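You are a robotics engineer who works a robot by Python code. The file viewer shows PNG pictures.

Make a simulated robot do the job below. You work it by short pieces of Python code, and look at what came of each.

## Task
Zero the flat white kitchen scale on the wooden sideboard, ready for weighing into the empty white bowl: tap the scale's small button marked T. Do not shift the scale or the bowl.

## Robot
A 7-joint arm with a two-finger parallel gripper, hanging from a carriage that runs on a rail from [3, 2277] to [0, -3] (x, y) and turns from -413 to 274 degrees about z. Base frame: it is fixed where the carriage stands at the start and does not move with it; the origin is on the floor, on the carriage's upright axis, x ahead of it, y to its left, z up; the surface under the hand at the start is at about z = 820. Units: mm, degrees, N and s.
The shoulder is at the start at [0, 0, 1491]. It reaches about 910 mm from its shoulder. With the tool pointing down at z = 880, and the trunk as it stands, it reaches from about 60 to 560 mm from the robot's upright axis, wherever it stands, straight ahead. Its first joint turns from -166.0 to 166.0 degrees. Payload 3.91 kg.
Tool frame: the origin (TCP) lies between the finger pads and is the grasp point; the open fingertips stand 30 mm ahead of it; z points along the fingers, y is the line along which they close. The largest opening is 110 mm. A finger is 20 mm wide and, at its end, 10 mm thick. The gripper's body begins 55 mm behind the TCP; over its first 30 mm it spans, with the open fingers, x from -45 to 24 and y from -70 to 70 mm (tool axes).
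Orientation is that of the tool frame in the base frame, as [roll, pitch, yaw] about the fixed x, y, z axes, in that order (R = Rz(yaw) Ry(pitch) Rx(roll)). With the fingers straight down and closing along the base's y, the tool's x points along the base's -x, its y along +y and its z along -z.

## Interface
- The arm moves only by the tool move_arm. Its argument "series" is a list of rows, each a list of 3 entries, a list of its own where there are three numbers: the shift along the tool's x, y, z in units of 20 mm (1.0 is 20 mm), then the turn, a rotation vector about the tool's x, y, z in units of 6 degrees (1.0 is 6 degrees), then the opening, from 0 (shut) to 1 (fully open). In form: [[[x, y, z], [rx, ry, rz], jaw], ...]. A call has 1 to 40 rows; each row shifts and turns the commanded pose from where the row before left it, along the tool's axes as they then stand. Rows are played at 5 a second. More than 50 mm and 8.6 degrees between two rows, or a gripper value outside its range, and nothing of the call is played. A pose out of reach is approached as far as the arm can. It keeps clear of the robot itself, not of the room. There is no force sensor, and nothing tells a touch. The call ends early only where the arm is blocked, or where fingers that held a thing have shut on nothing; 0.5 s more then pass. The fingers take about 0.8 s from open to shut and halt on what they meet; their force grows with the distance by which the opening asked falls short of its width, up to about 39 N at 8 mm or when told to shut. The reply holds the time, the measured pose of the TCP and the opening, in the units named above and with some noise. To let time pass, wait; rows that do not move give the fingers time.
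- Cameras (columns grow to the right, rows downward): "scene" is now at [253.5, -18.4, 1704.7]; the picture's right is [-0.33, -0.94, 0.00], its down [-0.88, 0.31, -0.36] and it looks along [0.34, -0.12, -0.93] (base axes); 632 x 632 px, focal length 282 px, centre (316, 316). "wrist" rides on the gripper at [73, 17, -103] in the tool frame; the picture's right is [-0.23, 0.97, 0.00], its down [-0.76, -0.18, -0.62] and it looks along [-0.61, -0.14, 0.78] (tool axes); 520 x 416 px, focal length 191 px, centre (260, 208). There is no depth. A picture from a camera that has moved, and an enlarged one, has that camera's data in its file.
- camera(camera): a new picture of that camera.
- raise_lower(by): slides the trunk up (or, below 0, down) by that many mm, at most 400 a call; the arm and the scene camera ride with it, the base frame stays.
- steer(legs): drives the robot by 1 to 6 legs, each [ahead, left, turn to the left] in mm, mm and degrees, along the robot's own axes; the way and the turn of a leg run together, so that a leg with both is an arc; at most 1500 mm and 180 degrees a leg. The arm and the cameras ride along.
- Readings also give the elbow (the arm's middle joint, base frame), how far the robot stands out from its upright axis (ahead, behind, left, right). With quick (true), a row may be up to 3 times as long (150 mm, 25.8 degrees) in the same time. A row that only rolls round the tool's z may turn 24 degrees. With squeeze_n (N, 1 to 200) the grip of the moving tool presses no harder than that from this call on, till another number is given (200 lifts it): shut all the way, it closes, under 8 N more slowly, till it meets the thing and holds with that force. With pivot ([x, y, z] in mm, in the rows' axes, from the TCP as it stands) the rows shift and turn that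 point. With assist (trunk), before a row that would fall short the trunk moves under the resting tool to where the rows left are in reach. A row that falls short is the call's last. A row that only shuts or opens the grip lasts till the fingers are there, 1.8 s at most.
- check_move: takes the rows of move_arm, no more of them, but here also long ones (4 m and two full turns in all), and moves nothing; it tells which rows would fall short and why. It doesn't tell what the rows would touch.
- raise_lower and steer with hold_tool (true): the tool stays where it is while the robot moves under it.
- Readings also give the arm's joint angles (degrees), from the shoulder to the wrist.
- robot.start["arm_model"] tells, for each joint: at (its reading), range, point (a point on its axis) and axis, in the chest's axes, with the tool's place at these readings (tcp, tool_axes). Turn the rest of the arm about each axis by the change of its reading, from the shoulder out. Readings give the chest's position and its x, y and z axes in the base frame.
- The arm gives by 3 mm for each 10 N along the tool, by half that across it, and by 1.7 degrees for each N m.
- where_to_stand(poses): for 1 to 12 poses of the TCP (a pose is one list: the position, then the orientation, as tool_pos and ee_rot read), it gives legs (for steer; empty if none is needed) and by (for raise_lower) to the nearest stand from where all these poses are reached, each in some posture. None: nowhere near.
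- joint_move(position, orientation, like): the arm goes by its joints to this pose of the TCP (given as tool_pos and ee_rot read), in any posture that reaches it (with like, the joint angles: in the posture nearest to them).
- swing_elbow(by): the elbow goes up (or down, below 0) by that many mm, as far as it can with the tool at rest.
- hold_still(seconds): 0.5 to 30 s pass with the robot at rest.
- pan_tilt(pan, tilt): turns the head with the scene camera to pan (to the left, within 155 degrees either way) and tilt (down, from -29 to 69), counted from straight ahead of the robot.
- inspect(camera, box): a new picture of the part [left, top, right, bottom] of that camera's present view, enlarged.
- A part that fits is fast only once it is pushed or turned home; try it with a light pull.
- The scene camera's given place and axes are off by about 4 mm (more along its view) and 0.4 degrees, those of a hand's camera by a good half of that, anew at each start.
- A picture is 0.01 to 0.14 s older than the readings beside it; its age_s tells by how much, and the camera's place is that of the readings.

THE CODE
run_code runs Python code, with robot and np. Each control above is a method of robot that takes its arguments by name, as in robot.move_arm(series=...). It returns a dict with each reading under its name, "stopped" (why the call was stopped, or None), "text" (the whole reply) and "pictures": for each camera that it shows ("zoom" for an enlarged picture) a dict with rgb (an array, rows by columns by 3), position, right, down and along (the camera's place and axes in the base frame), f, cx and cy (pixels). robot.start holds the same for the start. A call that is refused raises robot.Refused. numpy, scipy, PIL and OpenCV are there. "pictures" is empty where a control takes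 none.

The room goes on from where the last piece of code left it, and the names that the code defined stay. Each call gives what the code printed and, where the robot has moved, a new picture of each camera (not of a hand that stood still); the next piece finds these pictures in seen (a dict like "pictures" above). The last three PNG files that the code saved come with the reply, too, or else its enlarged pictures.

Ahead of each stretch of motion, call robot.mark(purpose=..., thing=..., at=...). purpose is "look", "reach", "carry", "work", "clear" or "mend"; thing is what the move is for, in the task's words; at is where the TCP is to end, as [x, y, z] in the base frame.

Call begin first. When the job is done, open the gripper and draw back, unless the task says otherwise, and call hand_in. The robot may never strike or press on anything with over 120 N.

Request:
begin()

```text
The code runs in /workdir/runs/start0.
clock: 0.0
tool_pos: [387.9, -328.8, 1091.5]
ee_rot: [-180.0, 0.0, 180.0]
grip_width: 110.0
joint angles: [30.3, 25.0, 13.1, 90.9, -6.1, -115.2, -44.8]
elbow: [151.4, -97.8, 1185.3]
trunk travel left (down, up): [-413.0, 167.0]
robot x, y, heading: [0.0, -2.1, -0.0]
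stands out: [445.0, 97.0, 97.0, 398.0]
chest position: [0.6, -0.8, 1489.7]
chest axes: [[1.0, 0.0, 0.0], [0.0, 1.0, 0.0], [0.0, 0.0, 1.0]]
head pan, tilt: [-19.2, 68.6]
at 0 s; pictures: scene, wrist
```

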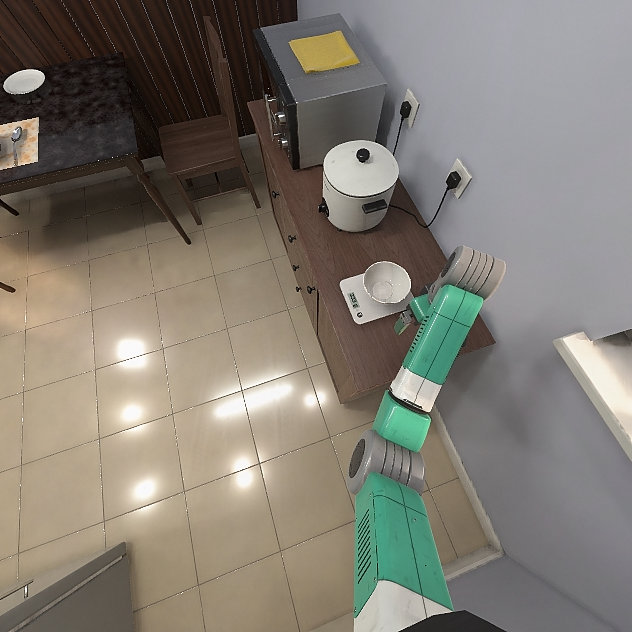

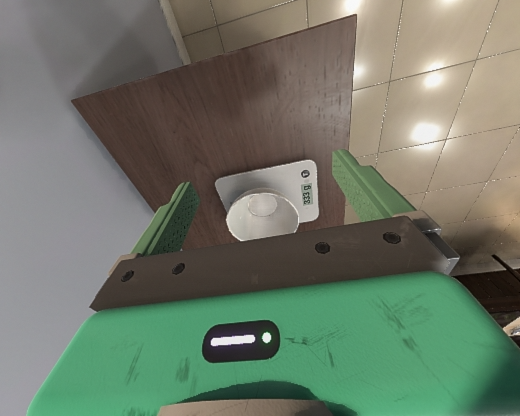

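```python
r1=robot.inspect(camera="scene",box=[325,245,425,345])
r2=robot.inspect(camera="wrist",box=[250,140,340,230])
for r in (r1,r2):
    print(r['text'])
    for k,p in r['pictures'].items():
        print(k,{a:b for a,b in p.items() if a!='rgb'},p['rgb'].shape)
print(robot.start.keys())
print(robot.start['arm_model'])
for k,p in robot.start['pictures'].items():
    print(k,{a:b for a,b in p.items() if a!='rgb'},p['rgb'].shape)
```

```text
6.32 times; it has an f, cx and cy of its own
zoom {'position': array([ 253.5,  -18.4, 1704.7]), 'right': array([-0.3281, -0.9446,  0.    ]), 'down': array([-0.8795,  0.3055, -0.365 ]), 'along': array([ 0.3448, -0.1197, -0.931 ]), 'f': 1785.5, 'cx': -56.9, 'cy': 448.7, 'age_s': 0.096} (632, 632, 3)
4.62 times; it has an f, cx and cy of its own
zoom {'position': array([ 315.8, -310.3, 1195.6]), 'right': array([ 0.2262,  0.9741, -0.0011]), 'down': array([ 0.7621, -0.1764,  0.623 ]), 'along': array([ 0.6067, -0.1418, -0.7822]), 'f': 881.7, 'cx': 98.2, 'cy': 314.3, 'age_s': 0.091} (416, 520, 3)
dict_keys(['stopped', 'text', 'clock', 'tool_pos', 'ee_rot', 'grip_width', 'joint angles', 'elbow', 'trunk travel left (down, up)', 'robot x, y, heading', 'stands out', 'chest position', 'chest axes', 'head pan, tilt', 'pictures', 'arm_model'])
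{'at': [30.3, 24.98, 13.13, 90.88, -6.08, -115.17, -44.83], 'range': [[-164.0, 164.0], [-66.0, 124.0], [-147.0, 147.0], [2.0, 147.0], [-164.0, 164.0], [-115.0, 115.0], [-172.0, 172.0]], 'point': [[0.0, 0.0, 102.8], [0.0, 0.0, 0.0], [38.9, -22.7, -96.7], [154.0, -99.8, -306.9], [238.8, -178.5, -293.8], [389.1, -327.9, -194.2], [389.1, -327.9, -264.2]], 'axis': [[0.0, 0.0, -1.0], [-0.5045, -0.8634, 0.0], [0.3647, -0.213, -0.9064], [-0.669, -0.737, -0.0959], [0.642, -0.6381, 0.4252], [-0.7049, -0.7093, -0.0001], [0.0, 0.0001, -1.0]], 'slides': [False, False, False, False, False, False, False], 'tcp': [389.1, -327.9, -399.2], 'tool_axes': [[-1.0, -0.0002, 0.0], [-0.0002, 1.0, 0.0001], [0.0, 0.0001, -1.0]]}
scene {'position': array([ 253.5,  -18.4, 1704.7]), 'right': array([-0.3281, -0.9446,  0.    ]), 'down': array([-0.8795,  0.3055, -0.365 ]), 'along': array([ 0.3448, -0.1197, -0.931 ]), 'f': 282.5, 'cx': 316.0, 'cy': 316.0, 'age_s': 0.096} (632, 632, 3)
wrist {'position': array([ 315.8, -310.3, 1195.6]), 'right': array([ 0.2262,  0.9741, -0.0011]), 'down': array([ 0.7621, -0.1764,  0.623 ]), 'along': array([ 0.6067, -0.1418, -0.7822]), 'f': 190.8, 'cx': 260.0, 'cy': 208.0, 'age_s': 0.091} (416, 520, 3)
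at 0 s; pictures: 002_zoom.png, 003_zoom.png
```

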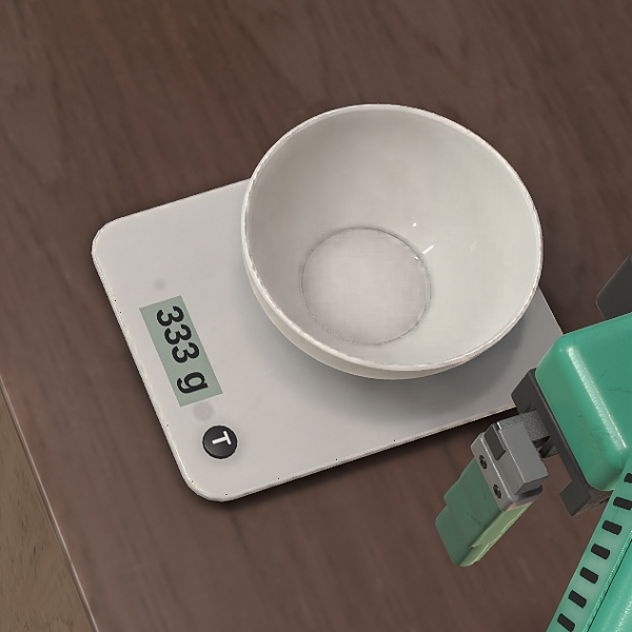

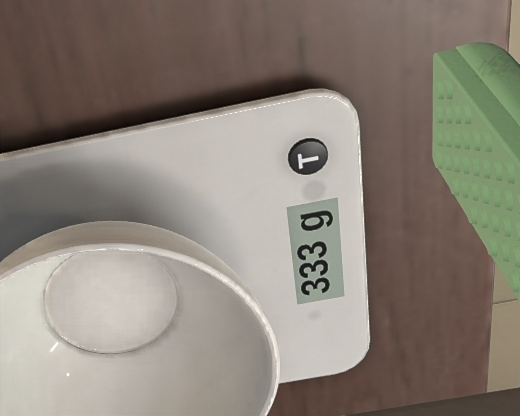

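```python
A=r1['pictures']['zoom'];B=r2['pictures']['zoom']
def ray(p,u,v):
    d=p['along']+p['right']*(u-p['cx'])/p['f']+p['down']*(v-p['cy'])/p['f']
    return np.array(p['position']),d/np.linalg.norm(d)
def tri(*obs):
    M=np.zeros((3,3));b=np.zeros(3);rs=[]
    for o in obs:
        c,d=ray(*o);P=np.eye(3)-np.outer(d,d);M+=P;b+=P@c;rs.append((c,P))
    x=np.linalg.solve(M,b)
    return x.round(1),[round(np.linalg.norm(P@(x-c)),1) for c,P in rs]
def onz(p,u,v,z):
    c,d=ray(p,u,v);return (c+d*(z-c[2])/d[2]).round(1)
def proj(p,x):
    d=np.array(x)-p['position'];z=d@p['along']
    return np.array([p['cx']+p['f']*(d@p['right'])/z,p['cy']+p['f']*(d@p['down'])/z])
print('T',tri((A,220,441.5),(B,308,157)))
print('disp',tri((A,139,308),(B,344,297)),tri((A,181,295),(B,297,304)),tri((A,222,393),(B,287,207)),tri((A,181,407),(B,338,198)))
print('bowl bottom',tri((A,366,286),(B,111,299)))
for z in (830,840,850): print(z,onz(A,220,441.5,z),onz(B,308,157,z))
for z in (890,900,910,920):
    print(z,[onz(A,u,v,z)[:2] for u,v in [(243,220),(375,104),(543,255),(400,372)]],[onz(B,u,v,z)[:2] for u,v in [(110,244),(278,365),(220,278)]])
r3=robot.inspect(camera="wrist",box=[285,153,330,198])
r4=robot.inspect(camera="scene",box=[345,300,375,330])
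```

```text
T (array([ 525.9, -264. ,  843.7]), [np.float64(3.5), np.float64(3.5)])
disp (array([ 612.6, -252.7,  840.1]), [np.float64(3.8), np.float64(3.8)]) (array([ 612.5, -276.7,  839.5]), [np.float64(4.1), np.float64(4.1)]) (array([ 551.6, -275.7,  841.3]), [np.float64(3.7), np.float64(3.7)]) (array([ 550.8, -252.2,  843.1]), [np.float64(3.5), np.float64(3.5)])
bowl bottom (array([ 581.9, -368.7,  847.4]), [np.float64(4.7), np.float64(4.7)])
830 [ 533.4 -270.   830. ] [ 530.4 -260.6  830. ]
840 [ 530.2 -267.2  840. ] [ 524.5 -262.   840. ]
850 [ 527.  -264.3  850. ] [ 518.7 -263.3  850. ]
890 [array([ 624.2, -310.9]), array([ 665.5, -403.9]), array([ 555.1, -448.2]), array([ 519.3, -351.8])] [array([ 517.5, -352.4]), array([ 601. , -291.2]), array([ 545.2, -310.3])]
900 [array([ 619.6, -307.3]), array([ 660.5, -399.2]), array([ 551.4, -442.9]), array([ 516. , -347.7])] [array([ 510.9, -351.1]), array([ 591.6, -291.8]), array([ 537.7, -310.3])]
910 [array([ 615.1, -303.7]), array([ 655.4, -394.4]), array([ 547.7, -437.6]), array([ 512.8, -343.6])] [array([ 504.3, -349.7]), array([ 582.3, -292.4]), array([ 530.2, -310.3])]
920 [array([ 610.5, -300.1]), array([ 650.4, -389.7]), array([ 544. , -432.3]), array([ 509.5, -339.5])] [array([ 497.7, -348.3]), array([ 573. , -293.1]), array([ 522.7, -310.3])]
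at 0 s; pictures: 004_zoom.png, 005_zoom.png
```

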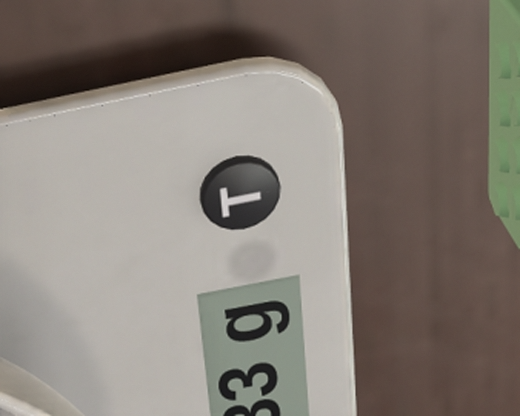

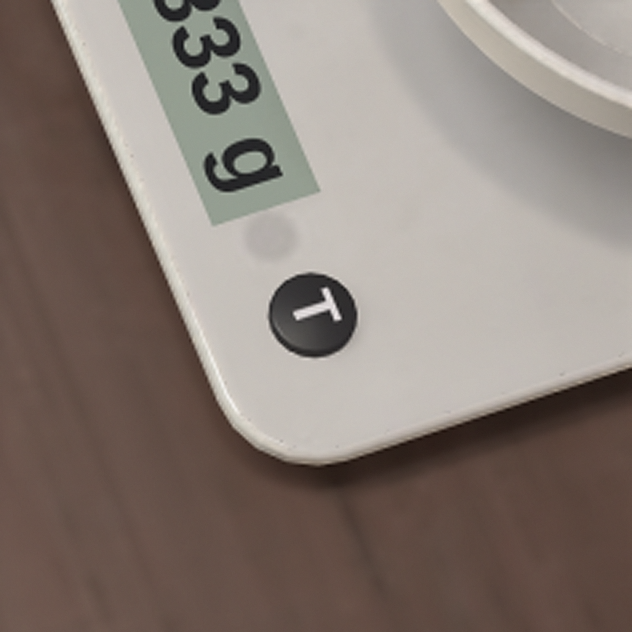

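```python
from scipy.spatial.transform import Rotation as Rot
from scipy.optimize import least_squares
ra=[(243,220),(375,104),(543,255),(400,371),(300,125),(460,130),(520,183),(500,338),(300,337),(258,283)]
rb=[(110,244),(278,365),(220,278),(0,280),(50,254),(170,253),(260,320),(270,410)]
for z in (890,900,905,910,915,920):
    out=[]
    for p,pts in((A,ra),(B,rb)):
        P=np.array([onz(p,u,v,z)[:2] for u,v in pts])
        s=least_squares(lambda q:np.linalg.norm(P-q[:2],axis=1)-q[2],[580,-370,70]);out.append((s.x.round(1),round(np.std(s.fun),2)))
    print(z,out)
def rows_to(p0,e0,p1,R1,n,j0,j1,ease=True):
    R0=Rot.from_euler('xyz',e0,degrees=True);rv=(R0.inv()*R1).as_rotvec()
    t=np.linspace(0,1,n+1)
    s=(t*t*(3-2*t)*0.7+0.3*t) if ease else t
    rows=[]
    for i in range(n):
        Ri=R0*Rot.from_rotvec(rv*s[i]);ds=s[i+1]-s[i]
        rows.append([(Ri.inv().apply((np.array(p1)-p0)*ds)/20).tolist(),(np.degrees(rv)*ds/6).tolist(),float(j0+(j1-j0)*min(1,t[i+1]*1.3))])
    return rows
st=robot.start
for yaw in (180,150,120):
    print(yaw,robot.where_to_stand(poses=[[524,-263,868,180,0,yaw],[524,-263,930,180,0,yaw]]))
    R1=Rot.from_euler('xyz',[180,0,yaw],degrees=True)
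    rows=rows_to(np.array(st['tool_pos']),st['ee_rot'],[524,-263,930],R1,12,1,0)+[[[0,0,1],[0,0,0],0]]*3+[[[0,0,0.3],[0,0,0],0]]
    print(robot.check_move(series=rows)['text'])
```

```text
890 [(array([ 591.4, -379.6,   76.6]), np.float64(0.93)), (array([ 595.6, -370.1,   78.9]), np.float64(0.89))]
900 [(array([ 587.3, -375.2,   75.7]), np.float64(0.92)), (array([ 586.5, -368.1,   76.3]), np.float64(0.86))]
905 [(array([ 585.2, -373. ,   75.2]), np.float64(0.92)), (array([ 581.9, -367.2,   75.1]), np.float64(0.85))]
910 [(array([ 583.1, -370.8,   74.8]), np.float64(0.89)), (array([ 577.4, -366.2,   73.7]), np.float64(0.84))]
915 [(array([ 581.1, -368.5,   74.3]), np.float64(0.92)), (array([ 572.8, -365.2,   72.5]), np.float64(0.81))]
920 [(array([ 579. , -366.3,   73.8]), np.float64(0.9)), (array([ 568.2, -364.3,   71.2]), np.float64(0.8))]
180 {'stopped': None, 'text': 'legs: []\nby: -400.0', 'legs': [], 'by': -400.0, 'pictures': {}}
would fall short: row 14, 15, 16 (row 14: the arm is stretched; short by 6.0 mm and 0.0 degrees; the last pose is in reach with the trunk moved by -150.0 mm; with assist the robot looks for a place from which the rows are in reach)
150 {'stopped': None, 'text': 'legs: []\nby: -400.0', 'legs': [], 'by': -400.0, 'pictures': {}}
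would fall short: row 14, 15, 16 (row 14: the arm is stretched; short by 6.0 mm and 0.0 degrees; the last pose is in reach with the trunk moved by -150.0 mm; with assist the robot looks for a place from which the rows are in reach)
120 {'stopped': None, 'text': 'legs: []\nby: -400.0', 'legs': [], 'by': -400.0, 'pictures': {}}
would fall short: row 14, 15, 16 (row 14: the arm is stretched; short by 6.0 mm and 0.0 degrees; the last pose is in reach with the trunk moved by -150.0 mm; with assist the robot looks for a place from which the rows are in reach)
at 0 s; pictures: scene, wrist
```

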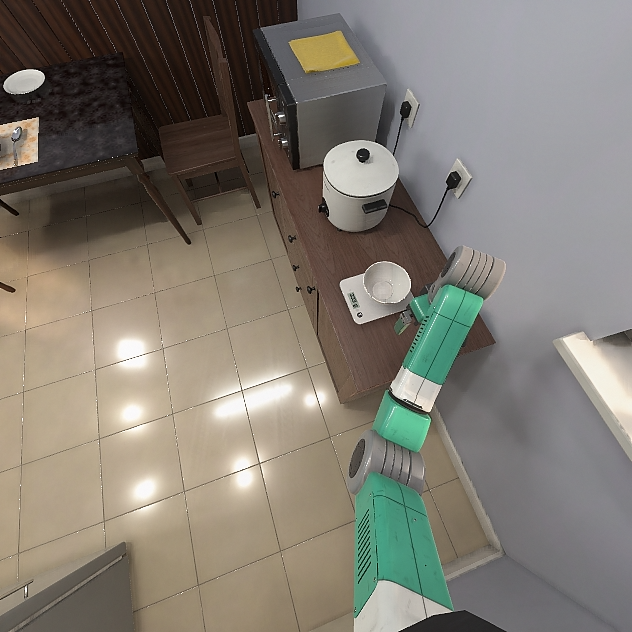

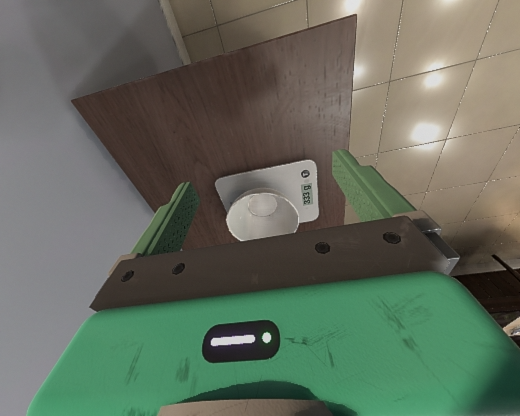

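```python
robot.mark(purpose="reach",thing="the scale's small button marked T",at=[523,-263,915])
r=robot.raise_lower(by=-120);print(r['text'])
R1=Rot.from_euler('xyz',[180,0,180],degrees=True)
rows=rows_to(np.array(r['tool_pos']),r['ee_rot'],[523,-263,915],R1,9,1,0)
c=robot.check_move(series=rows);print(c)
if r['stopped'] is None and 'would fall short' not in c['text']:
    r=robot.move_arm(series=rows);print(r['text'])
```

```text
clock: 2.1
tool_pos: [389.5, -327.2, 972.6]
ee_rot: [-180.0, 0.0, 180.0]
grip_width: 110.0
joint angles: [30.2, 25.0, 13.2, 91.0, -6.1, -115.3, -44.9]
elbow: [153.4, -99.3, 1063.2]
trunk travel left (down, up): [-293.0, 287.0]
robot x, y, heading: [0.0, -2.1, -0.0]
stands out: [444.0, 97.0, 97.0, 398.0]
chest position: [-0.3, -0.2, 1371.5]
chest axes: [[1.0, 0.0, 0.0], [0.0, 1.0, 0.0], [0.0, 0.0, 1.0]]
head pan, tilt: [-19.2, 68.6]
{'stopped': None, 'text': 'every row is in reach', 'every row is in reach': '', 'pictures': {}}
clock: 4.2
tool_pos: [523.8, -262.8, 913.6]
ee_rot: [-179.9, 0.1, 179.9]
grip_width: 0.0
joint angles: [20.9, 36.3, 10.4, 62.7, -6.3, -98.3, -30.1]
elbow: [220.8, -91.8, 1105.6]
joints allow a turn about the tool's z of: [220.0, -160.0]
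trunk travel left (down, up): [-293.0, 287.0]
robot x, y, heading: [0.0, -2.1, -0.0]
stands out: [576.0, 97.0, 94.0, 319.0]
chest position: [-0.3, -0.1, 1371.5]
chest axes: [[1.0, 0.0, 0.0], [0.0, 1.0, 0.0001], [0.0, -0.0001, 1.0]]
head pan, tilt: [-19.2, 68.6]
at 4 s; pictures: scene, wrist
```

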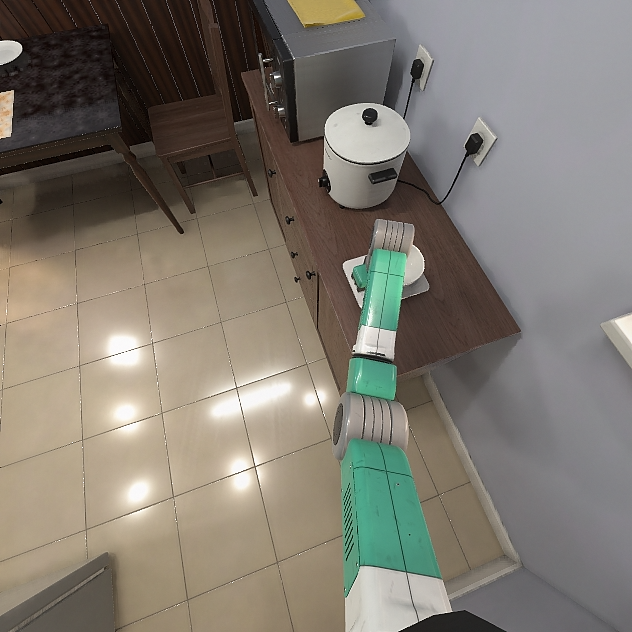

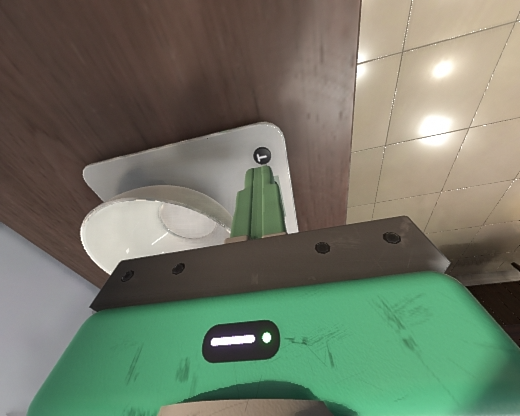

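```python
r5=robot.inspect(camera="wrist",box=[220,125,310,197])
C=r5['pictures']['zoom'];print({a:b for a,b in C.items() if a!='rgb'})
import cv2
from PIL import Image
def blob(p,u,v,th=110):
    g=cv2.cvtColor(np.ascontiguousarray(p['rgb']).astype(np.uint8),cv2.COLOR_RGB2GRAY)
    cs,_=cv2.findContours((g<th).astype(np.uint8),cv2.RETR_LIST,cv2.CHAIN_APPROX_NONE)
    cs=[c for c in cs if len(c)>30 and cv2.pointPolygonTest(c,(float(u),float(v)),False)>0]
    return [cv2.fitEllipse(c) for c in cs]
B2=r3['pictures']['zoom'];A2=r4['pictures']['zoom']
print(blob(B2,240,180),blob(A2,312,335))
tp=np.array(r['tool_pos']);Rt=Rot.from_euler('xyz',r['ee_rot'],degrees=True)
print(proj(C,[523,-263,843]),blob(C,245,160,90))
im=np.ascontiguousarray(C['rgb']).astype(np.uint8).copy()
for x in(-10,10):
    for y in(-10,0,10):
        q=proj(C,tp+Rt.apply([x,y,30]));print(x,y,q.round(1));cv2.circle(im,tuple(int(a) for a in q),2,(255,0,0),-1)
Image.fromarray(im).resize((1040,832)).save('a.png')
```

```text
{'position': array([ 451.4, -244.7, 1019.2]), 'right': array([ 0.2297,  0.9733, -0.0019]), 'down': array([ 0.7604, -0.1783,  0.6244]), 'along': array([ 0.6075, -0.1448, -0.781 ]), 'f': 1102.1, 'cx': 231.1, 'cy': 479.6, 'age_s': 0.087}
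[((239.51824951171875, 192.14247131347656), (70.92335510253906, 81.5157470703125), 64.2421875)] [((312.3648986816406, 315.0666198730469), (82.9095687866211, 87.92433166503906), 107.47306823730469)]
[224.92200631 165.85881113] [((243.68865966796875, 176.84750366210938), (102.39700317382812, 103.82402801513672), 81.57791900634766)]
-10 -10 [174.5 362.9]
-10 0 [241.6 349.5]
-10 10 [310.  335.9]
10 -10 [135.8 239.8]
10 0 [208.2 224.1]
10 10 [281.9 208.1]
at 4 s; pictures: a.png
```

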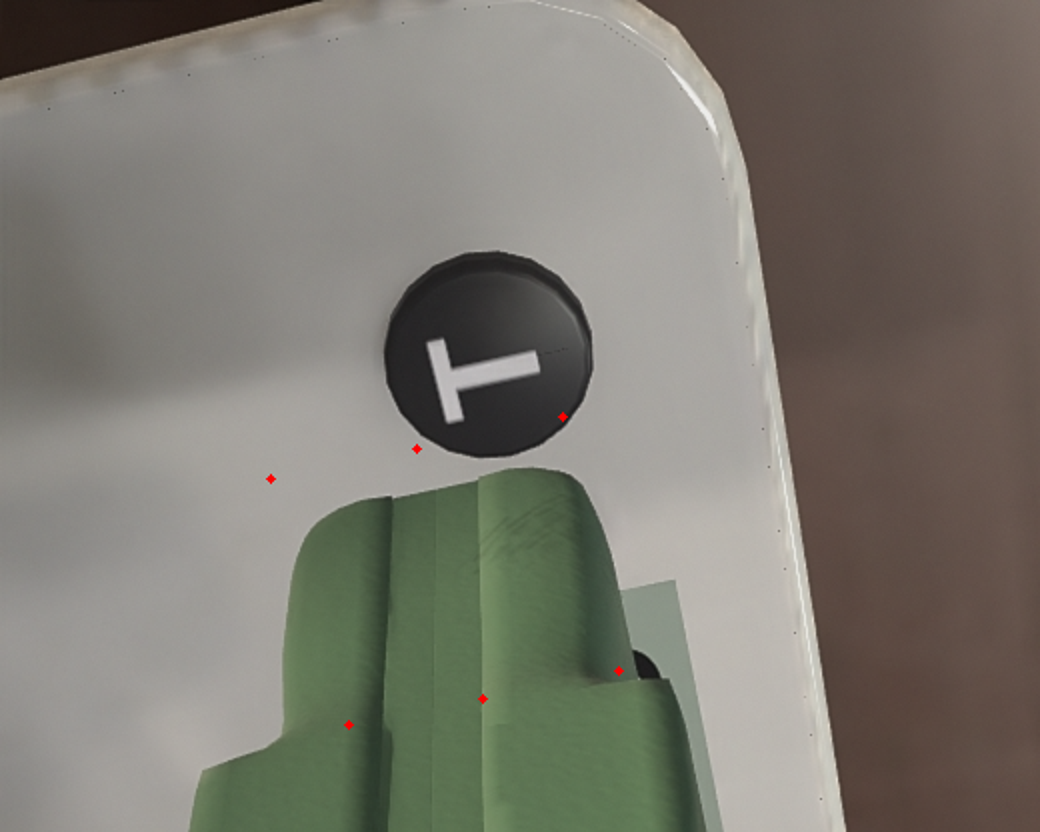

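```python
oB=(B2,240,192.6);oA=(A2,312.9,315.6);oC=(C,244.2,177.3)
print(tri(oB,oC),tri(oA,oC),tri(oA,oB,oC))
for z in(836,840,843,846,850):
    x=onz(*oC,z);print(z,x,onz(*oB,z),onz(*oA,z))
def size(p,e,z):
    pts=cv2.ellipse2Poly((int(e[0][0]*100),int(e[0][1]*100)),(int(e[1][0]*50),int(e[1][1]*50)),int(round(e[2])),0,360,5)/100
    P=np.array([ (lambda c,d:c+d*(z-c[2])/d[2])(*ray(p,u,v)) for u,v in pts]);return np.ptp(P,axis=0).round(2)
for z in(836,840,843,846,850):
    print(z,size(A2,blob(A2,312,335)[0],z),size(B2,blob(B2,240,180)[0],z),size(C,blob(C,245,160,90)[0],z))
print('T marks',tri((B2,261,196),(C,269.5,180.5)),tri((B2,222.5,189),(C,217.5,170)),tri((B2,227,216),(C,227.5,210.5)))
r6=robot.inspect(camera="wrist",box=[70,90,310,282])
r7=robot.inspect(camera="wrist",box=[215,105,305,177])
```

```text
(array([ 530.5, -261.1,  830.3]), [np.float64(0.6), np.float64(0.6)]) (array([ 521.2, -260. ,  859.7]), [np.float64(2.5), np.float64(2.5)]) (array([ 525.8, -262.7,  843.1]), [np.float64(4.2), np.float64(3.0), np.float64(2.4)])
836 [ 528.7 -260.9  836. ] [ 526.6 -261.5  836. ] [ 531.1 -268.1  836. ]
840 [ 527.  -260.6  840. ] [ 524.2 -262.1  840. ] [ 529.9 -267.   840. ]
843 [ 525.7 -260.3  843. ] [ 522.5 -262.5  843. ] [ 528.9 -266.1  843. ]
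846 [ 524.5 -260.   846. ] [ 520.7 -262.9  846. ] [ 527.9 -265.3  846. ]
850 [ 522.8 -259.7  850. ] [ 518.4 -263.4  850. ] [ 526.7 -264.1  850. ]
836 [18.33 18.27  0.  ] [18.78 17.9   0.  ] [18.75 18.14  0.  ]
840 [18.25 18.19  0.  ] [18.57 17.7   0.  ] [18.34 17.74  0.  ]
843 [18.19 18.12  0.  ] [18.41 17.55  0.  ] [18.04 17.44  0.  ]
846 [18.12 18.06  0.  ] [18.25 17.4   0.  ] [17.73 17.15  0.  ]
850 [18.04 17.98  0.  ] [18.04 17.2   0.  ] [17.32 16.75  0.  ]
T marks (array([ 531.4, -256.6,  832.2]), [np.float64(0.6), np.float64(0.6)]) (array([ 527.1, -265.2,  832.8]), [np.float64(0.5), np.float64(0.5)]) (array([ 534.3, -265. ,  833.6]), [np.float64(0.9), np.float64(0.9)])
at 4 s; pictures: 018_zoom.png, 019_zoom.png
```

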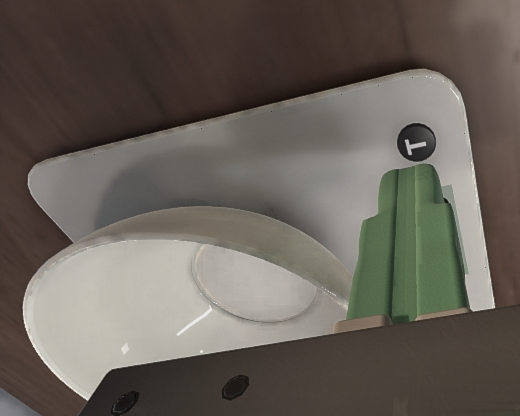

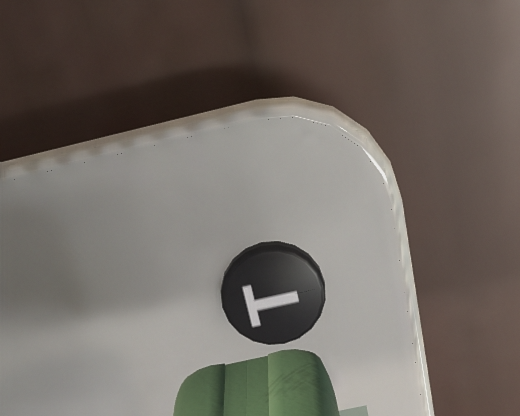

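```python
W0=robot.start['pictures']['wrist'];S0=robot.start['pictures']['scene']
W1=seen['wrist'];S1=seen['scene']
print(W1['position'],S1['position'])
def mosaic(cam,base,k,box):
    H,Wd=base['rgb'].shape[:2];w=Wd//k;h=H//k
    out=cv2.resize(base['rgb'].astype(np.uint8),(Wd*k,H*k),interpolation=cv2.INTER_CUBIC)
    for i in range(k):
        for j in range(k):
            if j*h>=box[3] or i*w>=box[2] or (i+1)*w<=box[0] or (j+1)*h<=box[1]: continue
            z=robot.inspect(camera=cam,box=[i*w,j*h,(i+1)*w,(j+1)*h])['pictures']['zoom']
            out[j*H:(j+1)*H,i*Wd:(i+1)*Wd]=z['rgb']
    p=dict(z);p.update(rgb=out,cx=base['cx']*k,cy=base['cy']*k);return p
W1h=mosaic('wrist',W1,4,[0,0,520,300]);S1h=mosaic('scene',S1,4,[0,0,632,632])
print({a:b for a,b in W1h.items() if a!='rgb'},{a:b for a,b in S1h.items() if a!='rgb'})
def ortho(p,z,x0,x1,y0,y1,res):
    xs=np.arange(x0,x1,res);ys=np.arange(y1,y0,-res)
    X,Y=np.meshgrid(xs,ys);D=np.stack([X,Y,np.full_like(X,z)],-1)-p['position']
    zz=D@p['along'];u=p['cx']+p['f']*(D@p['right'])/zz-0.5;v=p['cy']+p['f']*(D@p['down'])/zz-0.5
    u[zz<=0]=-10
    return cv2.remap(p['rgb'].astype(np.uint8),u.astype(np.float32),v.astype(np.float32),cv2.INTER_CUBIC)
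o=[ortho(p,820,230.,730,-650.,-150,0.8) for p in (W0,W1h,S0,S1h)]
Image.fromarray(np.vstack([np.hstack(o[:2]),np.hstack(o[2:])])).save('o.png')
o=[ortho(p,0,-200.,1800,-700.,1300,3) for p in (W0,W1h,S0,S1h)]
Image.fromarray(np.vstack([np.hstack(o[:2]),np.hstack(o[2:])])).save('f.png')
Image.fromarray(W1h['rgb'][:1250]).save('w.png')
```

```text
[ 451.4 -244.7 1019.2] [ 253.5  -18.4 1584.9]
{'position': array([ 451.4, -244.7, 1019.2]), 'right': array([ 0.2297,  0.9733, -0.0019]), 'down': array([ 0.7604, -0.1783,  0.6244]), 'along': array([ 0.6075, -0.1448, -0.781 ]), 'f': 763.0, 'cx': 1040.0, 'cy': 832.0, 'age_s': 0.087} {'position': array([ 253.5,  -18.4, 1584.9]), 'right': array([-3.281e-01, -9.446e-01, -1.000e-04]), 'down': array([-0.8795,  0.3055, -0.365 ]), 'along': array([ 0.3448, -0.1197, -0.931 ]), 'f': 1130.1, 'cx': 1264.0, 'cy': 1264.0, 'age_s': 0.092}
at 4 s; pictures: o.png, f.png
```

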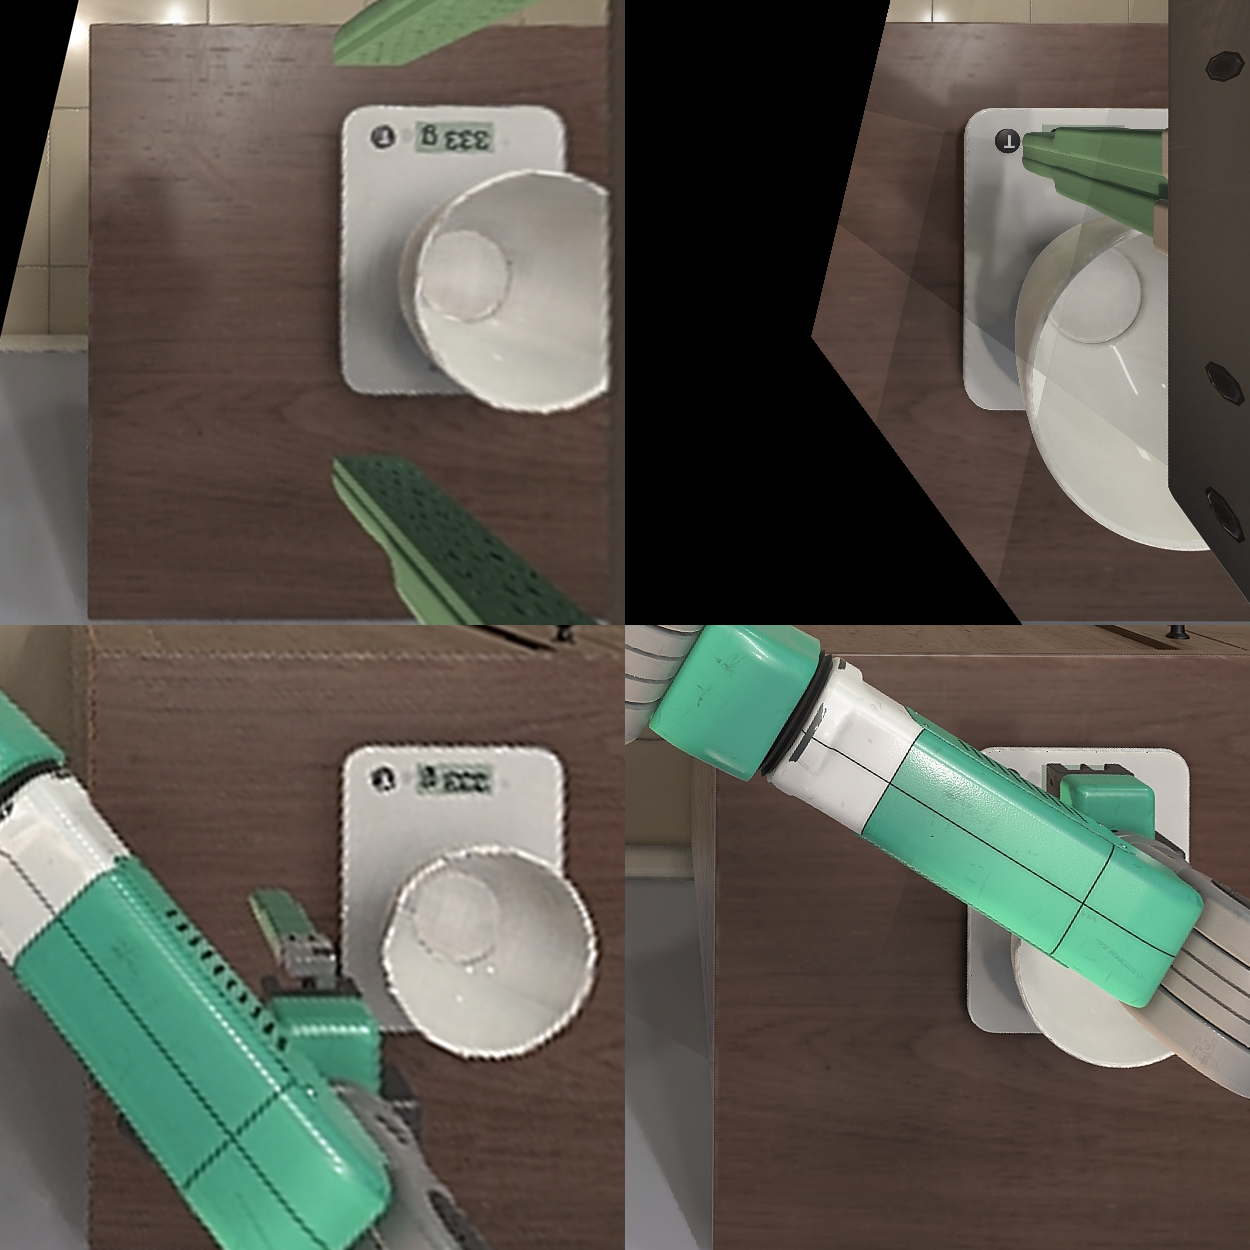

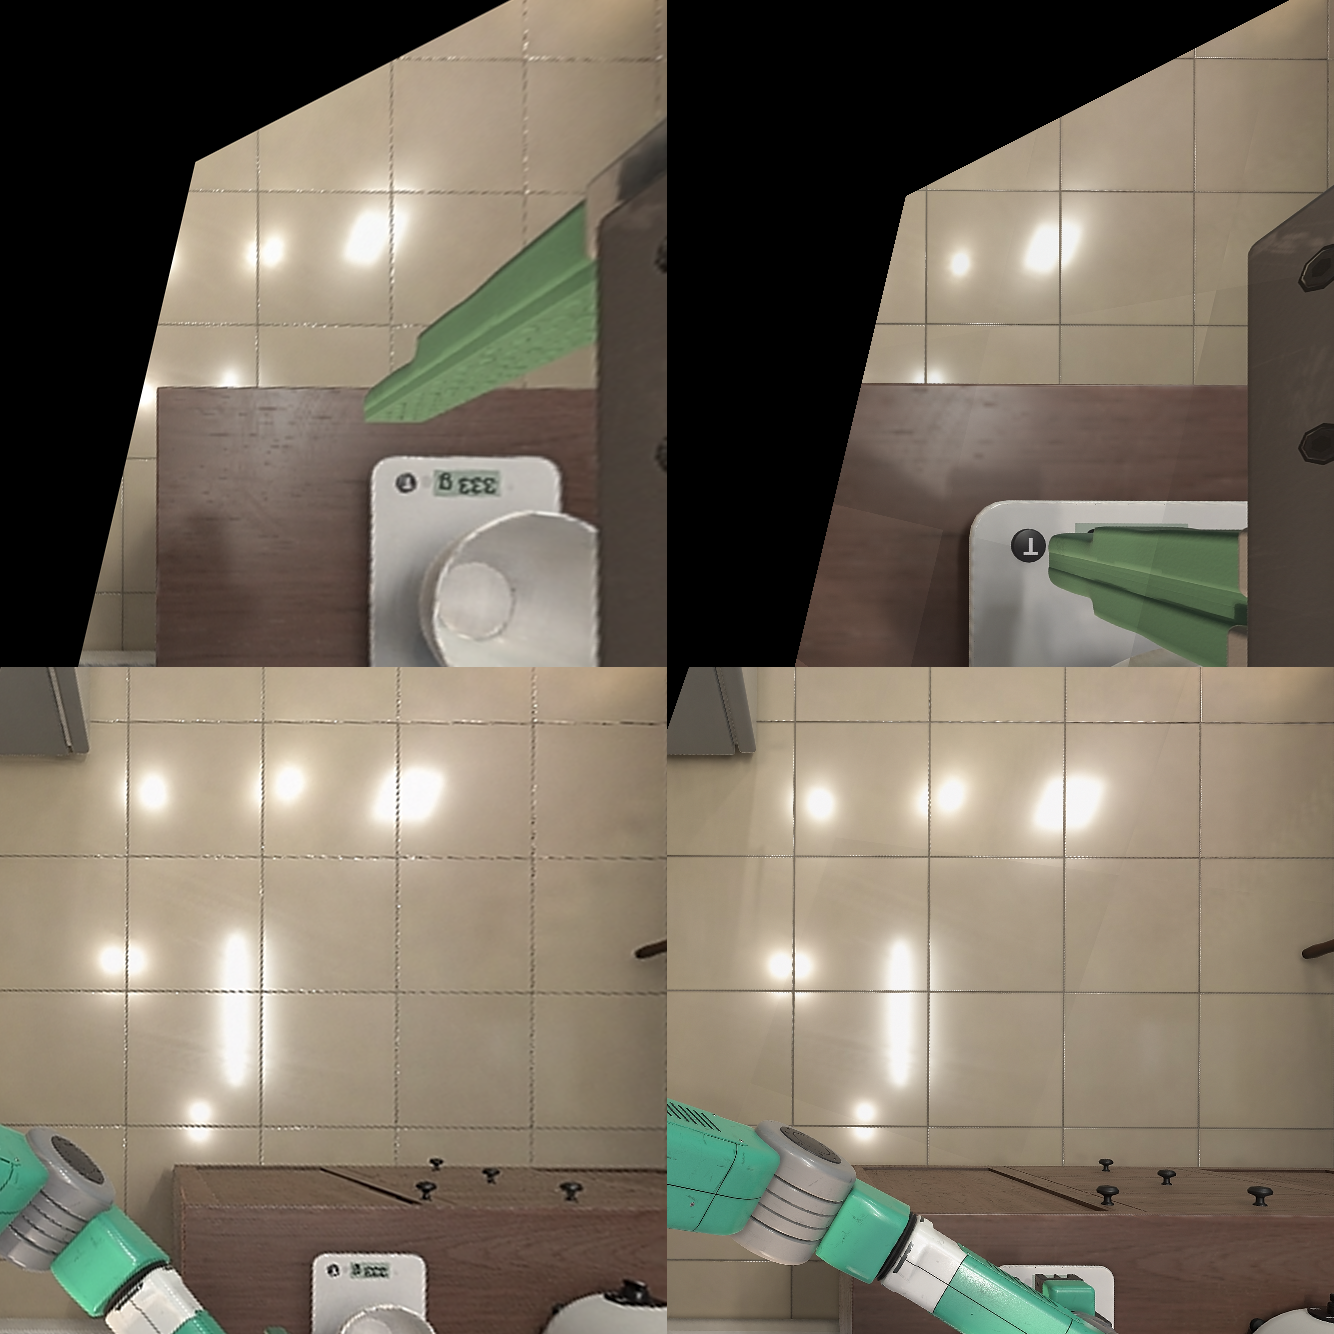

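```python
from scipy.ndimage import gaussian_filter1d as g1, median_filter
def gray(p,z,x0,x1,y0,y1,res): return ortho(p,z,float(x0),x1,float(y0),float(y1),res).astype(float).mean(-1)
def sub(a,i): return i+0.5*(a[i-1]-a[i+1])/(a[i-1]-2*a[i]+a[i+1])
def corner(p,x,y):
    G=gray(p,0,x-60,x+60,y-60,y+60,1.0)
    out=[]
    for ax in(0,1):
        a=G.mean(ax);a=g1(a-median_filter(a,41,mode='nearest'),2);i=20+np.argmin(a[20:-20]);out.append(sub(a,i))
    return np.array([x-60+out[0],y+60-out[1],0])
views={'W0':W0,'W1':W1h,'S0':S0,'S1':S1h}
tiles=[]
for n,idx in {'W0':[(1,1),(1,2),(2,1),(3,2),(3,3),(0,0),(0,-1)],'W1':[(1,1),(2,1),(3,1),(2,2),(3,2),(3,3)],'S0':[(0,1),(1,1),(2,1),(0,2),(1,2),(1,0),(2,0),(0,3),(1,3)],'S1':[(0,1),(1,1),(2,1),(3,1),(0,2),(1,2),(2,2),(3,2),(1,0),(2,0),(3,0),(0,3),(1,3),(2,3),(3,3)]}.items():
    for i,j in idx:
        X=corner(views[n],180+401*i,-75+400*j);print(n,i,j,X.round(1)[:2]);tiles.append((n,i,j,X))
def edge(p,z,x,y,axis,L=8,w=12):
    # bright/dark edge of the scale
    if axis=='y':
        a=gray(p,z,x-L,x+L,y-w,y+w,0.2).mean(1);d=np.abs(g1(a,4,order=1));i=5+np.argmax(d[5:-5]);return np.array([x,y+w-0.2*sub(d,i),z])
    a=gray(p,z,x-w,x+w,y-L,y+L,0.2).mean(0);d=np.abs(g1(a,4,order=1));i=5+np.argmax(d[5:-5]);return np.array([x-w+0.2*sub(d,i),y,z])
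ed=[]
for n,p,lst in [('W0',B,[('F',540),('F',630),('N',-290),('N',-340)]),('W0',W0,[('K',525),('K',545),('F',540),('F',630),('N',-290),('N',-420)]),('W1',W1h,[('F',530),('F',600),('K',524),('N',-290),('N',-420)]),('S0',A,[('F',540),('F',630),('N',-290),('N',-350),('R',-280),('R',-305)]),('S1',S1h,[('F',560),('F',630),('K',526),('N',-425),('R',-280)])]:
    for e,t in lst:
        X={'F':lambda:edge(p,838,t,-241,'y'),'K':lambda:edge(p,838,t,-461,'y'),'N':lambda:edge(p,838,497,t,'x'),'R':lambda:edge(p,838,670,t,'x')}[e]()
        print(n,e,X.round(1));ed.append((n,e,X))
o=[ortho(p,838,480.,690,-480.,-225,0.5) for p in (W0,B,W1h,A,S0,S1h)]
Image.fromarray(np.vstack([np.hstack(o[:3]),np.hstack(o[3:])])).save('o.png')
```

```text
W0 1 1 [571.6 326.7]
W0 1 2 [572.  726.2]
W0 2 1 [971.2 326.3]
W0 3 2 [1370.6  722.5]
W0 3 3 [1367.9 1118.2]
W0 0 0 [200.  -73.7]
W0 0 -1 [ 166.9 -476.1]
W1 1 1 [575.3 329.4]
W1 2 1 [977.  327.2]
W1 3 1 [1378.4  325.2]
W1 2 2 [978.6 727.7]
W1 3 2 [1379.   725.2]
W1 3 3 [1380.3 1125.1]
S0 0 1 [178.9 329.6]
S0 1 1 [582.5 327.1]
S0 2 1 [988.3 325.8]
S0 0 2 [181.7 733. ]
S0 1 2 [585.5 731.8]
S0 1 0 [580.7 -76.9]
S0 2 0 [985.9 -78.8]
S0 0 3 [ 183.9 1136.3]
S0 1 3 [ 587.9 1135.6]
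S1 0 1 [178.2 329.5]
S1 1 1 [582.8 327.8]
S1 2 1 [988.4 326.1]
S1 3 1 [1395.   324.3]
S1 0 2 [180.7 733.4]
S1 1 2 [584.8 732. ]
S1 2 2 [990.1 730.3]
S1 3 2 [1396.1  728.7]
S1 1 0 [580.4 -76.9]
S1 2 0 [986.3 -79.2]
S1 3 0 [1393.2  -81.6]
S1 0 3 [ 183.  1136.8]
S1 1 3 [ 587.3 1136. ]
S1 2 3 [ 992.3 1134.8]
S1 3 3 [1398.2 1133.7]
W0 F [ 540.  -238.2  838. ]
W0 F [ 630.  -238.4  838. ]
W0 N [ 492.8 -290.   838. ]
W0 N [ 492.8 -340.   838. ]
W0 K [ 525.  -457.6  838. ]
W0 K [ 545.  -457.6  838. ]
W0 F [ 540.  -238.3  838. ]
W0 F [ 630.  -237.9  838. ]
W0 N [ 494.6 -290.   838. ]
W0 N [ 493.4 -420.   838. ]
W1 F [ 530.  -236.7  838. ]
W1 F [ 600. -237.  838.]
W1 K [ 524.  -456.9  838. ]
W1 N [ 496.5 -290.   838. ]
W1 N [ 496. -420.  838.]
S0 F [ 540.  -242.2  838. ]
S0 F [ 630.  -242.9  838. ]
S0 N [ 498.9 -290.   838. ]
S0 N [ 498.5 -350.   838. ]
S0 R [ 671. -280.  838.]
S0 R [ 670.8 -305.   838. ]
S1 F [ 560.  -242.2  838. ]
S1 F [ 630.  -242.7  838. ]
S1 K [ 526.  -465.3  838. ]
S1 N [ 497.4 -425.   838. ]
S1 R [ 671. -280.  838.]
at 4 s; pictures: o.png
```

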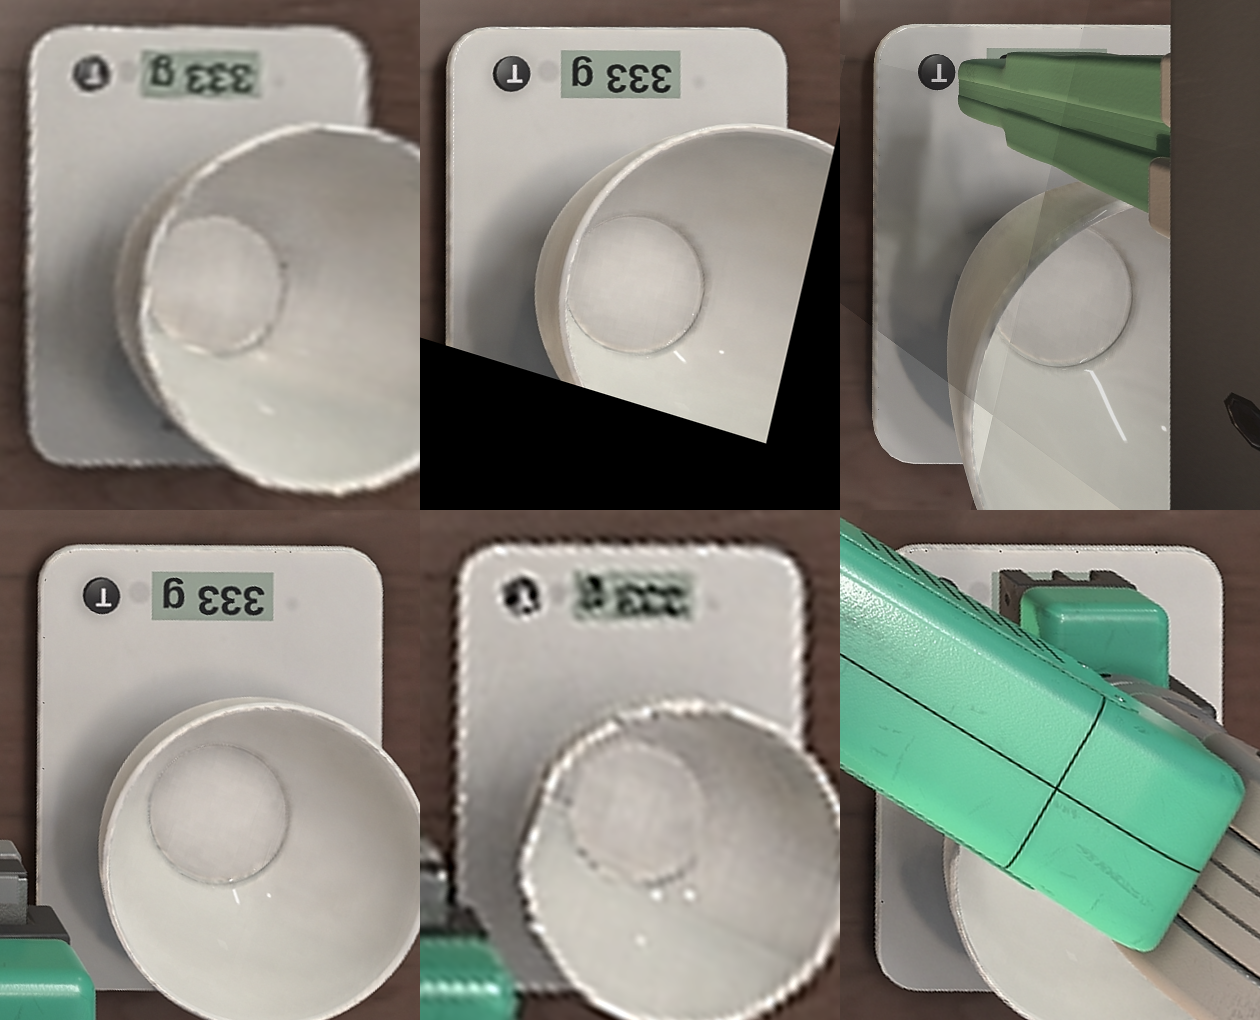

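```python
names=['W0','W1','S0','S1']
def D(n,X): d=np.array(X)-views[n]['position'];return d/np.linalg.norm(d)
pts={ # name:[(view,dir)]
 'btn':[('W0',ray(*oB)[1]),('W1',ray(*oC)[1]),('S0',ray(*oA)[1])],
 'Tfoot':[('W0',ray(B2,261,196)[1]),('W1',ray(C,269.5,180.5)[1]),('S0',ray(A2,294,316.5)[1])],
 'd1':[('W0',D('W0',[480+(561-420)*.5,-225-50.5*.5,838])),('W1',D('W1',[480+(987-840)*.5,-225-48*.5,838])),('S0',D('S0',[480+152*.5,-225-(572-510)*.5,838]))],
 'd2':[('W0',D('W0',[480+(680.5-420)*.5,-225-51*.5,838])),('W1',D('W1',[480+(1107-840)*.5,-225-48.5*.5,838])),('S0',D('S0',[480+273*.5,-225-(572.5-510)*.5,838]))]}
T=[t for t in tiles if not(t[0]=='W0' and t[1]==0 and t[2]==0)]
def res(q):
    mw,ms=q[0:6],q[6:12];pv=q[12:36].reshape(4,6);g=q[36:40];sc=q[40:45];P=q[45:].reshape(-1,3)
    out=list(mw[:3]/2)+list(mw[3:]/.2)+list(ms[:3]/[3.5,3.5,7])+list(ms[3:]/.35)+list((pv[:2]/([1]*3+[.12]*3)).ravel())+list((pv[2:]/([.5]*3+[.03]*3)).ravel())
    cam={}
    for k,n in enumerate(names):
        m=(mw if k<2 else ms)+pv[k];cam[n]=(views[n]['position']+m[:3],Rot.from_rotvec(np.radians(m[3:])))
    def ang(n,d,X,s):
        c,R=cam[n];e=X-c;return list((e/np.linalg.norm(e)-R.apply(d))/s)
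    for n,i,j,X in T:
        a=np.radians(g[3]);u,v=g[2]*i,g[2]*j
        out+=ang(n,D(n,X),np.array([g[0]+u-a*v,g[1]+v+a*u,0]),.0007)
    out.append(g[3]/.1)
    for n,e,X in ed:
        c,R=cam[n];d=R.apply(D(n,X));t=(sc[4]-c[2])/d[2];Y=c+d*t
        out.append(({'F':Y[1]-sc[0],'K':Y[1]-sc[1],'N':Y[0]-sc[2],'R':Y[0]-sc[3]}[e])/(0.9 if e=='N' else 0.5))
    for X,(k,ob) in zip(P,pts.items()):
        for n,d in ob: out+=ang(n,d,X,.0008 if n[0]=='W' else .0004)
    return np.array(out)
q0=np.r_[np.zeros(36),178,-75,400,0,-239,-459,497,668,838,[527,-261,840]*2,553,-250,838,613,-250,838]
s=least_squares(res,q0);sd=np.sqrt(np.diag(np.linalg.inv(s.jac.T@s.jac)))
np.set_printoptions(suppress=True,precision=2)
print(s.cost,len(s.fun));print(s.x[:36].reshape(-1,6));print(s.x[36:45],sd[36:45]);print(s.x[45:].reshape(-1,3),sd[45:].reshape(-1,3))
print('tcp from cam',W1['position']-Rt.apply([73,17,-103]))
am=robot.start['arm_model']
def fk(rr):
    p=np.array(am['tcp'],float);M=Rot.identity()
    for k in range(6,-1,-1):
        R=Rot.from_rotvec(np.array(am['axis'][k])*np.radians(rr['joint angles'][k]-am['at'][k]));p=R.apply(p-am['point'][k])+am['point'][k]
    return p+rr['chest position']
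print(fk(r))
```

```text
10.062127256462686 207
[[-0.45 -0.46  0.31  0.17 -0.14  0.12]
 [ 1.39  1.41 -5.25  0.13  0.23  0.28]
 [ 0.24  0.04  0.69  0.05 -0.07 -0.04]
 [-0.35 -0.15 -0.61  0.01  0.02  0.08]
 [-0.03  0.06 -0.02 -0.   -0.    0.  ]
 [ 0.06 -0.03 -0.01  0.    0.    0.  ]]
[ 171.63  -69.26  403.02   -0.05 -236.14 -457.62  496.32  667.44  836.24] [2.34 2.37 0.76 0.08 1.91 2.17 1.99 2.3  2.29]
[[ 526.99 -260.43  838.95]
 [ 527.51 -256.16  841.28]
 [ 552.3  -248.71  839.18]
 [ 612.27 -248.76  838.93]] [[2.08 1.9  2.54]
 [2.09 1.9  2.53]
 [2.15 1.9  2.47]
 [2.24 1.92 2.28]]
tcp from cam [ 524.55 -262.01  916.36]
[ 523.32 -263.54  915.85]
at 4 s; pictures: none, as the robot has not moved
```

```python
robot.mark(purpose="reach",thing="the scale's small button marked T",at=[527,-260.4,879])
d=np.array([-3,2.2,36.5])/20
r=robot.move_arm(series=[[(d*k).tolist(),[0,0,0],0] for k in (.25,.35,.27,.13)]);print(r['text']);print(fk(r))
r8=robot.inspect(camera="wrist",box=[220,125,310,197]);E=r8['pictures']['zoom'];print(E['position'],E['along'])
print(proj(E,[527,-260.4,841]),proj(E,[518,-260.4,839]),proj(E,[496.3,-260.4,836.2]))
```

```text
clock: 5.5
tool_pos: [526.4, -261.6, 877.4]
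ee_rot: [-179.9, 0.1, 180.0]
grip_width: 0.0
joint angles: [21.1, 36.6, 10.4, 56.0, -6.2, -91.9, -29.6]
elbow: [223.0, -92.9, 1106.3]
joints allow a turn about the tool's z of: [220.0, -150.0]
trunk travel left (down, up): [-293.0, 287.0]
robot x, y, heading: [0.0, -2.1, -0.0]
stands out: [578.0, 97.0, 94.0, 317.0]
chest position: [-0.3, -0.2, 1371.5]
chest axes: [[1.0, 0.0, 0.0], [0.0, 1.0, 0.0], [0.0, 0.0, 1.0]]
head pan, tilt: [-19.2, 68.6]
[ 525.58 -261.71  878.66]
[ 453.3 -241.2  981.3] [ 0.61 -0.14 -0.78]
[217.68 281.27] [202.45 218.03] [161.56  56.41]
at 6 s; pictures: scene, wrist, 049_zoom.png
```

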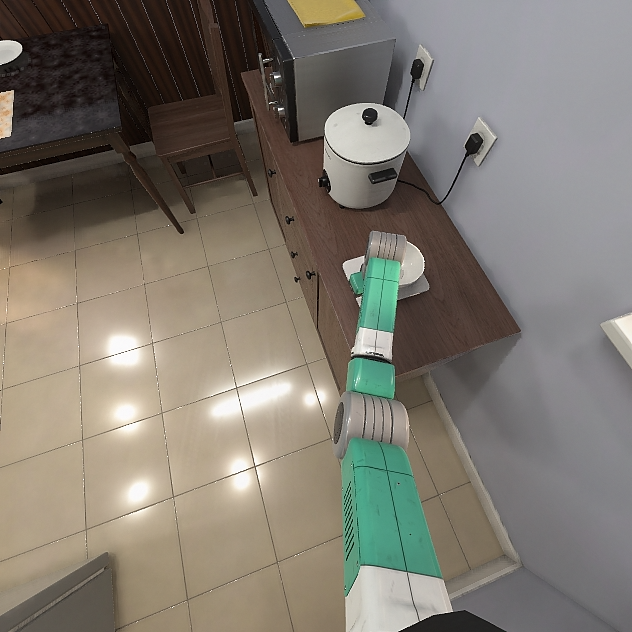

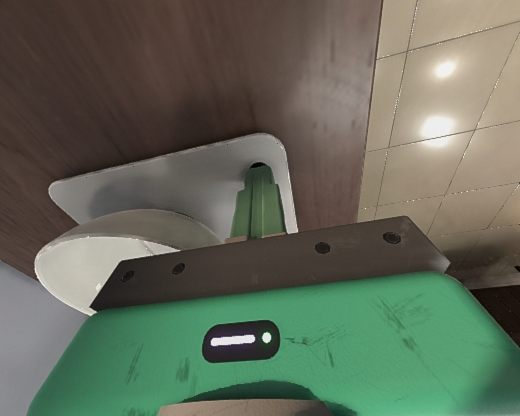

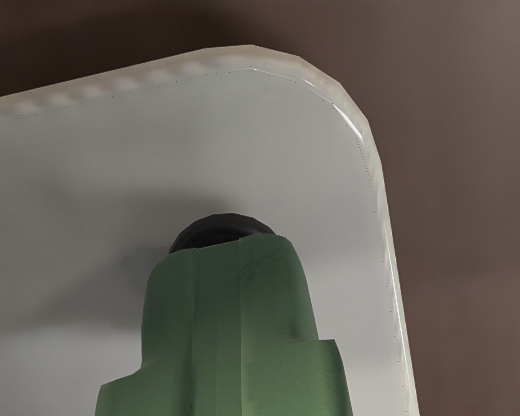

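```python
F1=robot.inspect(camera="wrist",box=[30,160,120,232])['pictures']['zoom']
for z in (834,836,838,840):
    k2=edge(F1,z,524,-459,'y');f2=edge(E,z,530,-237,'y');k1=edge(W1h,z,524,-459,'y');f1=edge(W1h,z,530,-237,'y');k0=edge(W0,z,530,-459,'y');f0=edge(B,z,540,-237,'y')
    print(z,f2[1]-k2[1],f1[1]-k1[1],f0[1]-k0[1],f2[1],f1[1])
print(onz(E,214,213.5,838.5),onz(C,234,126.5,838.5))
```

```text
834 224.81528392855873 225.01656708946635 221.79855285583534 -234.8212160484109 -236.5208631828153
836 221.7806641995162 222.6027523943947 220.5415301215968 -234.90885238852695 -236.6120127650928
838 218.73414605691045 220.1794607447277 219.30980673489907 -235.00052723656057 -236.7058692544307
840 215.69143997820217 217.7555464912847 218.0475325708183 -235.089075002864 -236.7979864513856
[ 517.9 -258.7  838.5] [ 518.5 -260.4  838.5]
at 6 s; pictures: 051_zoom.png
```

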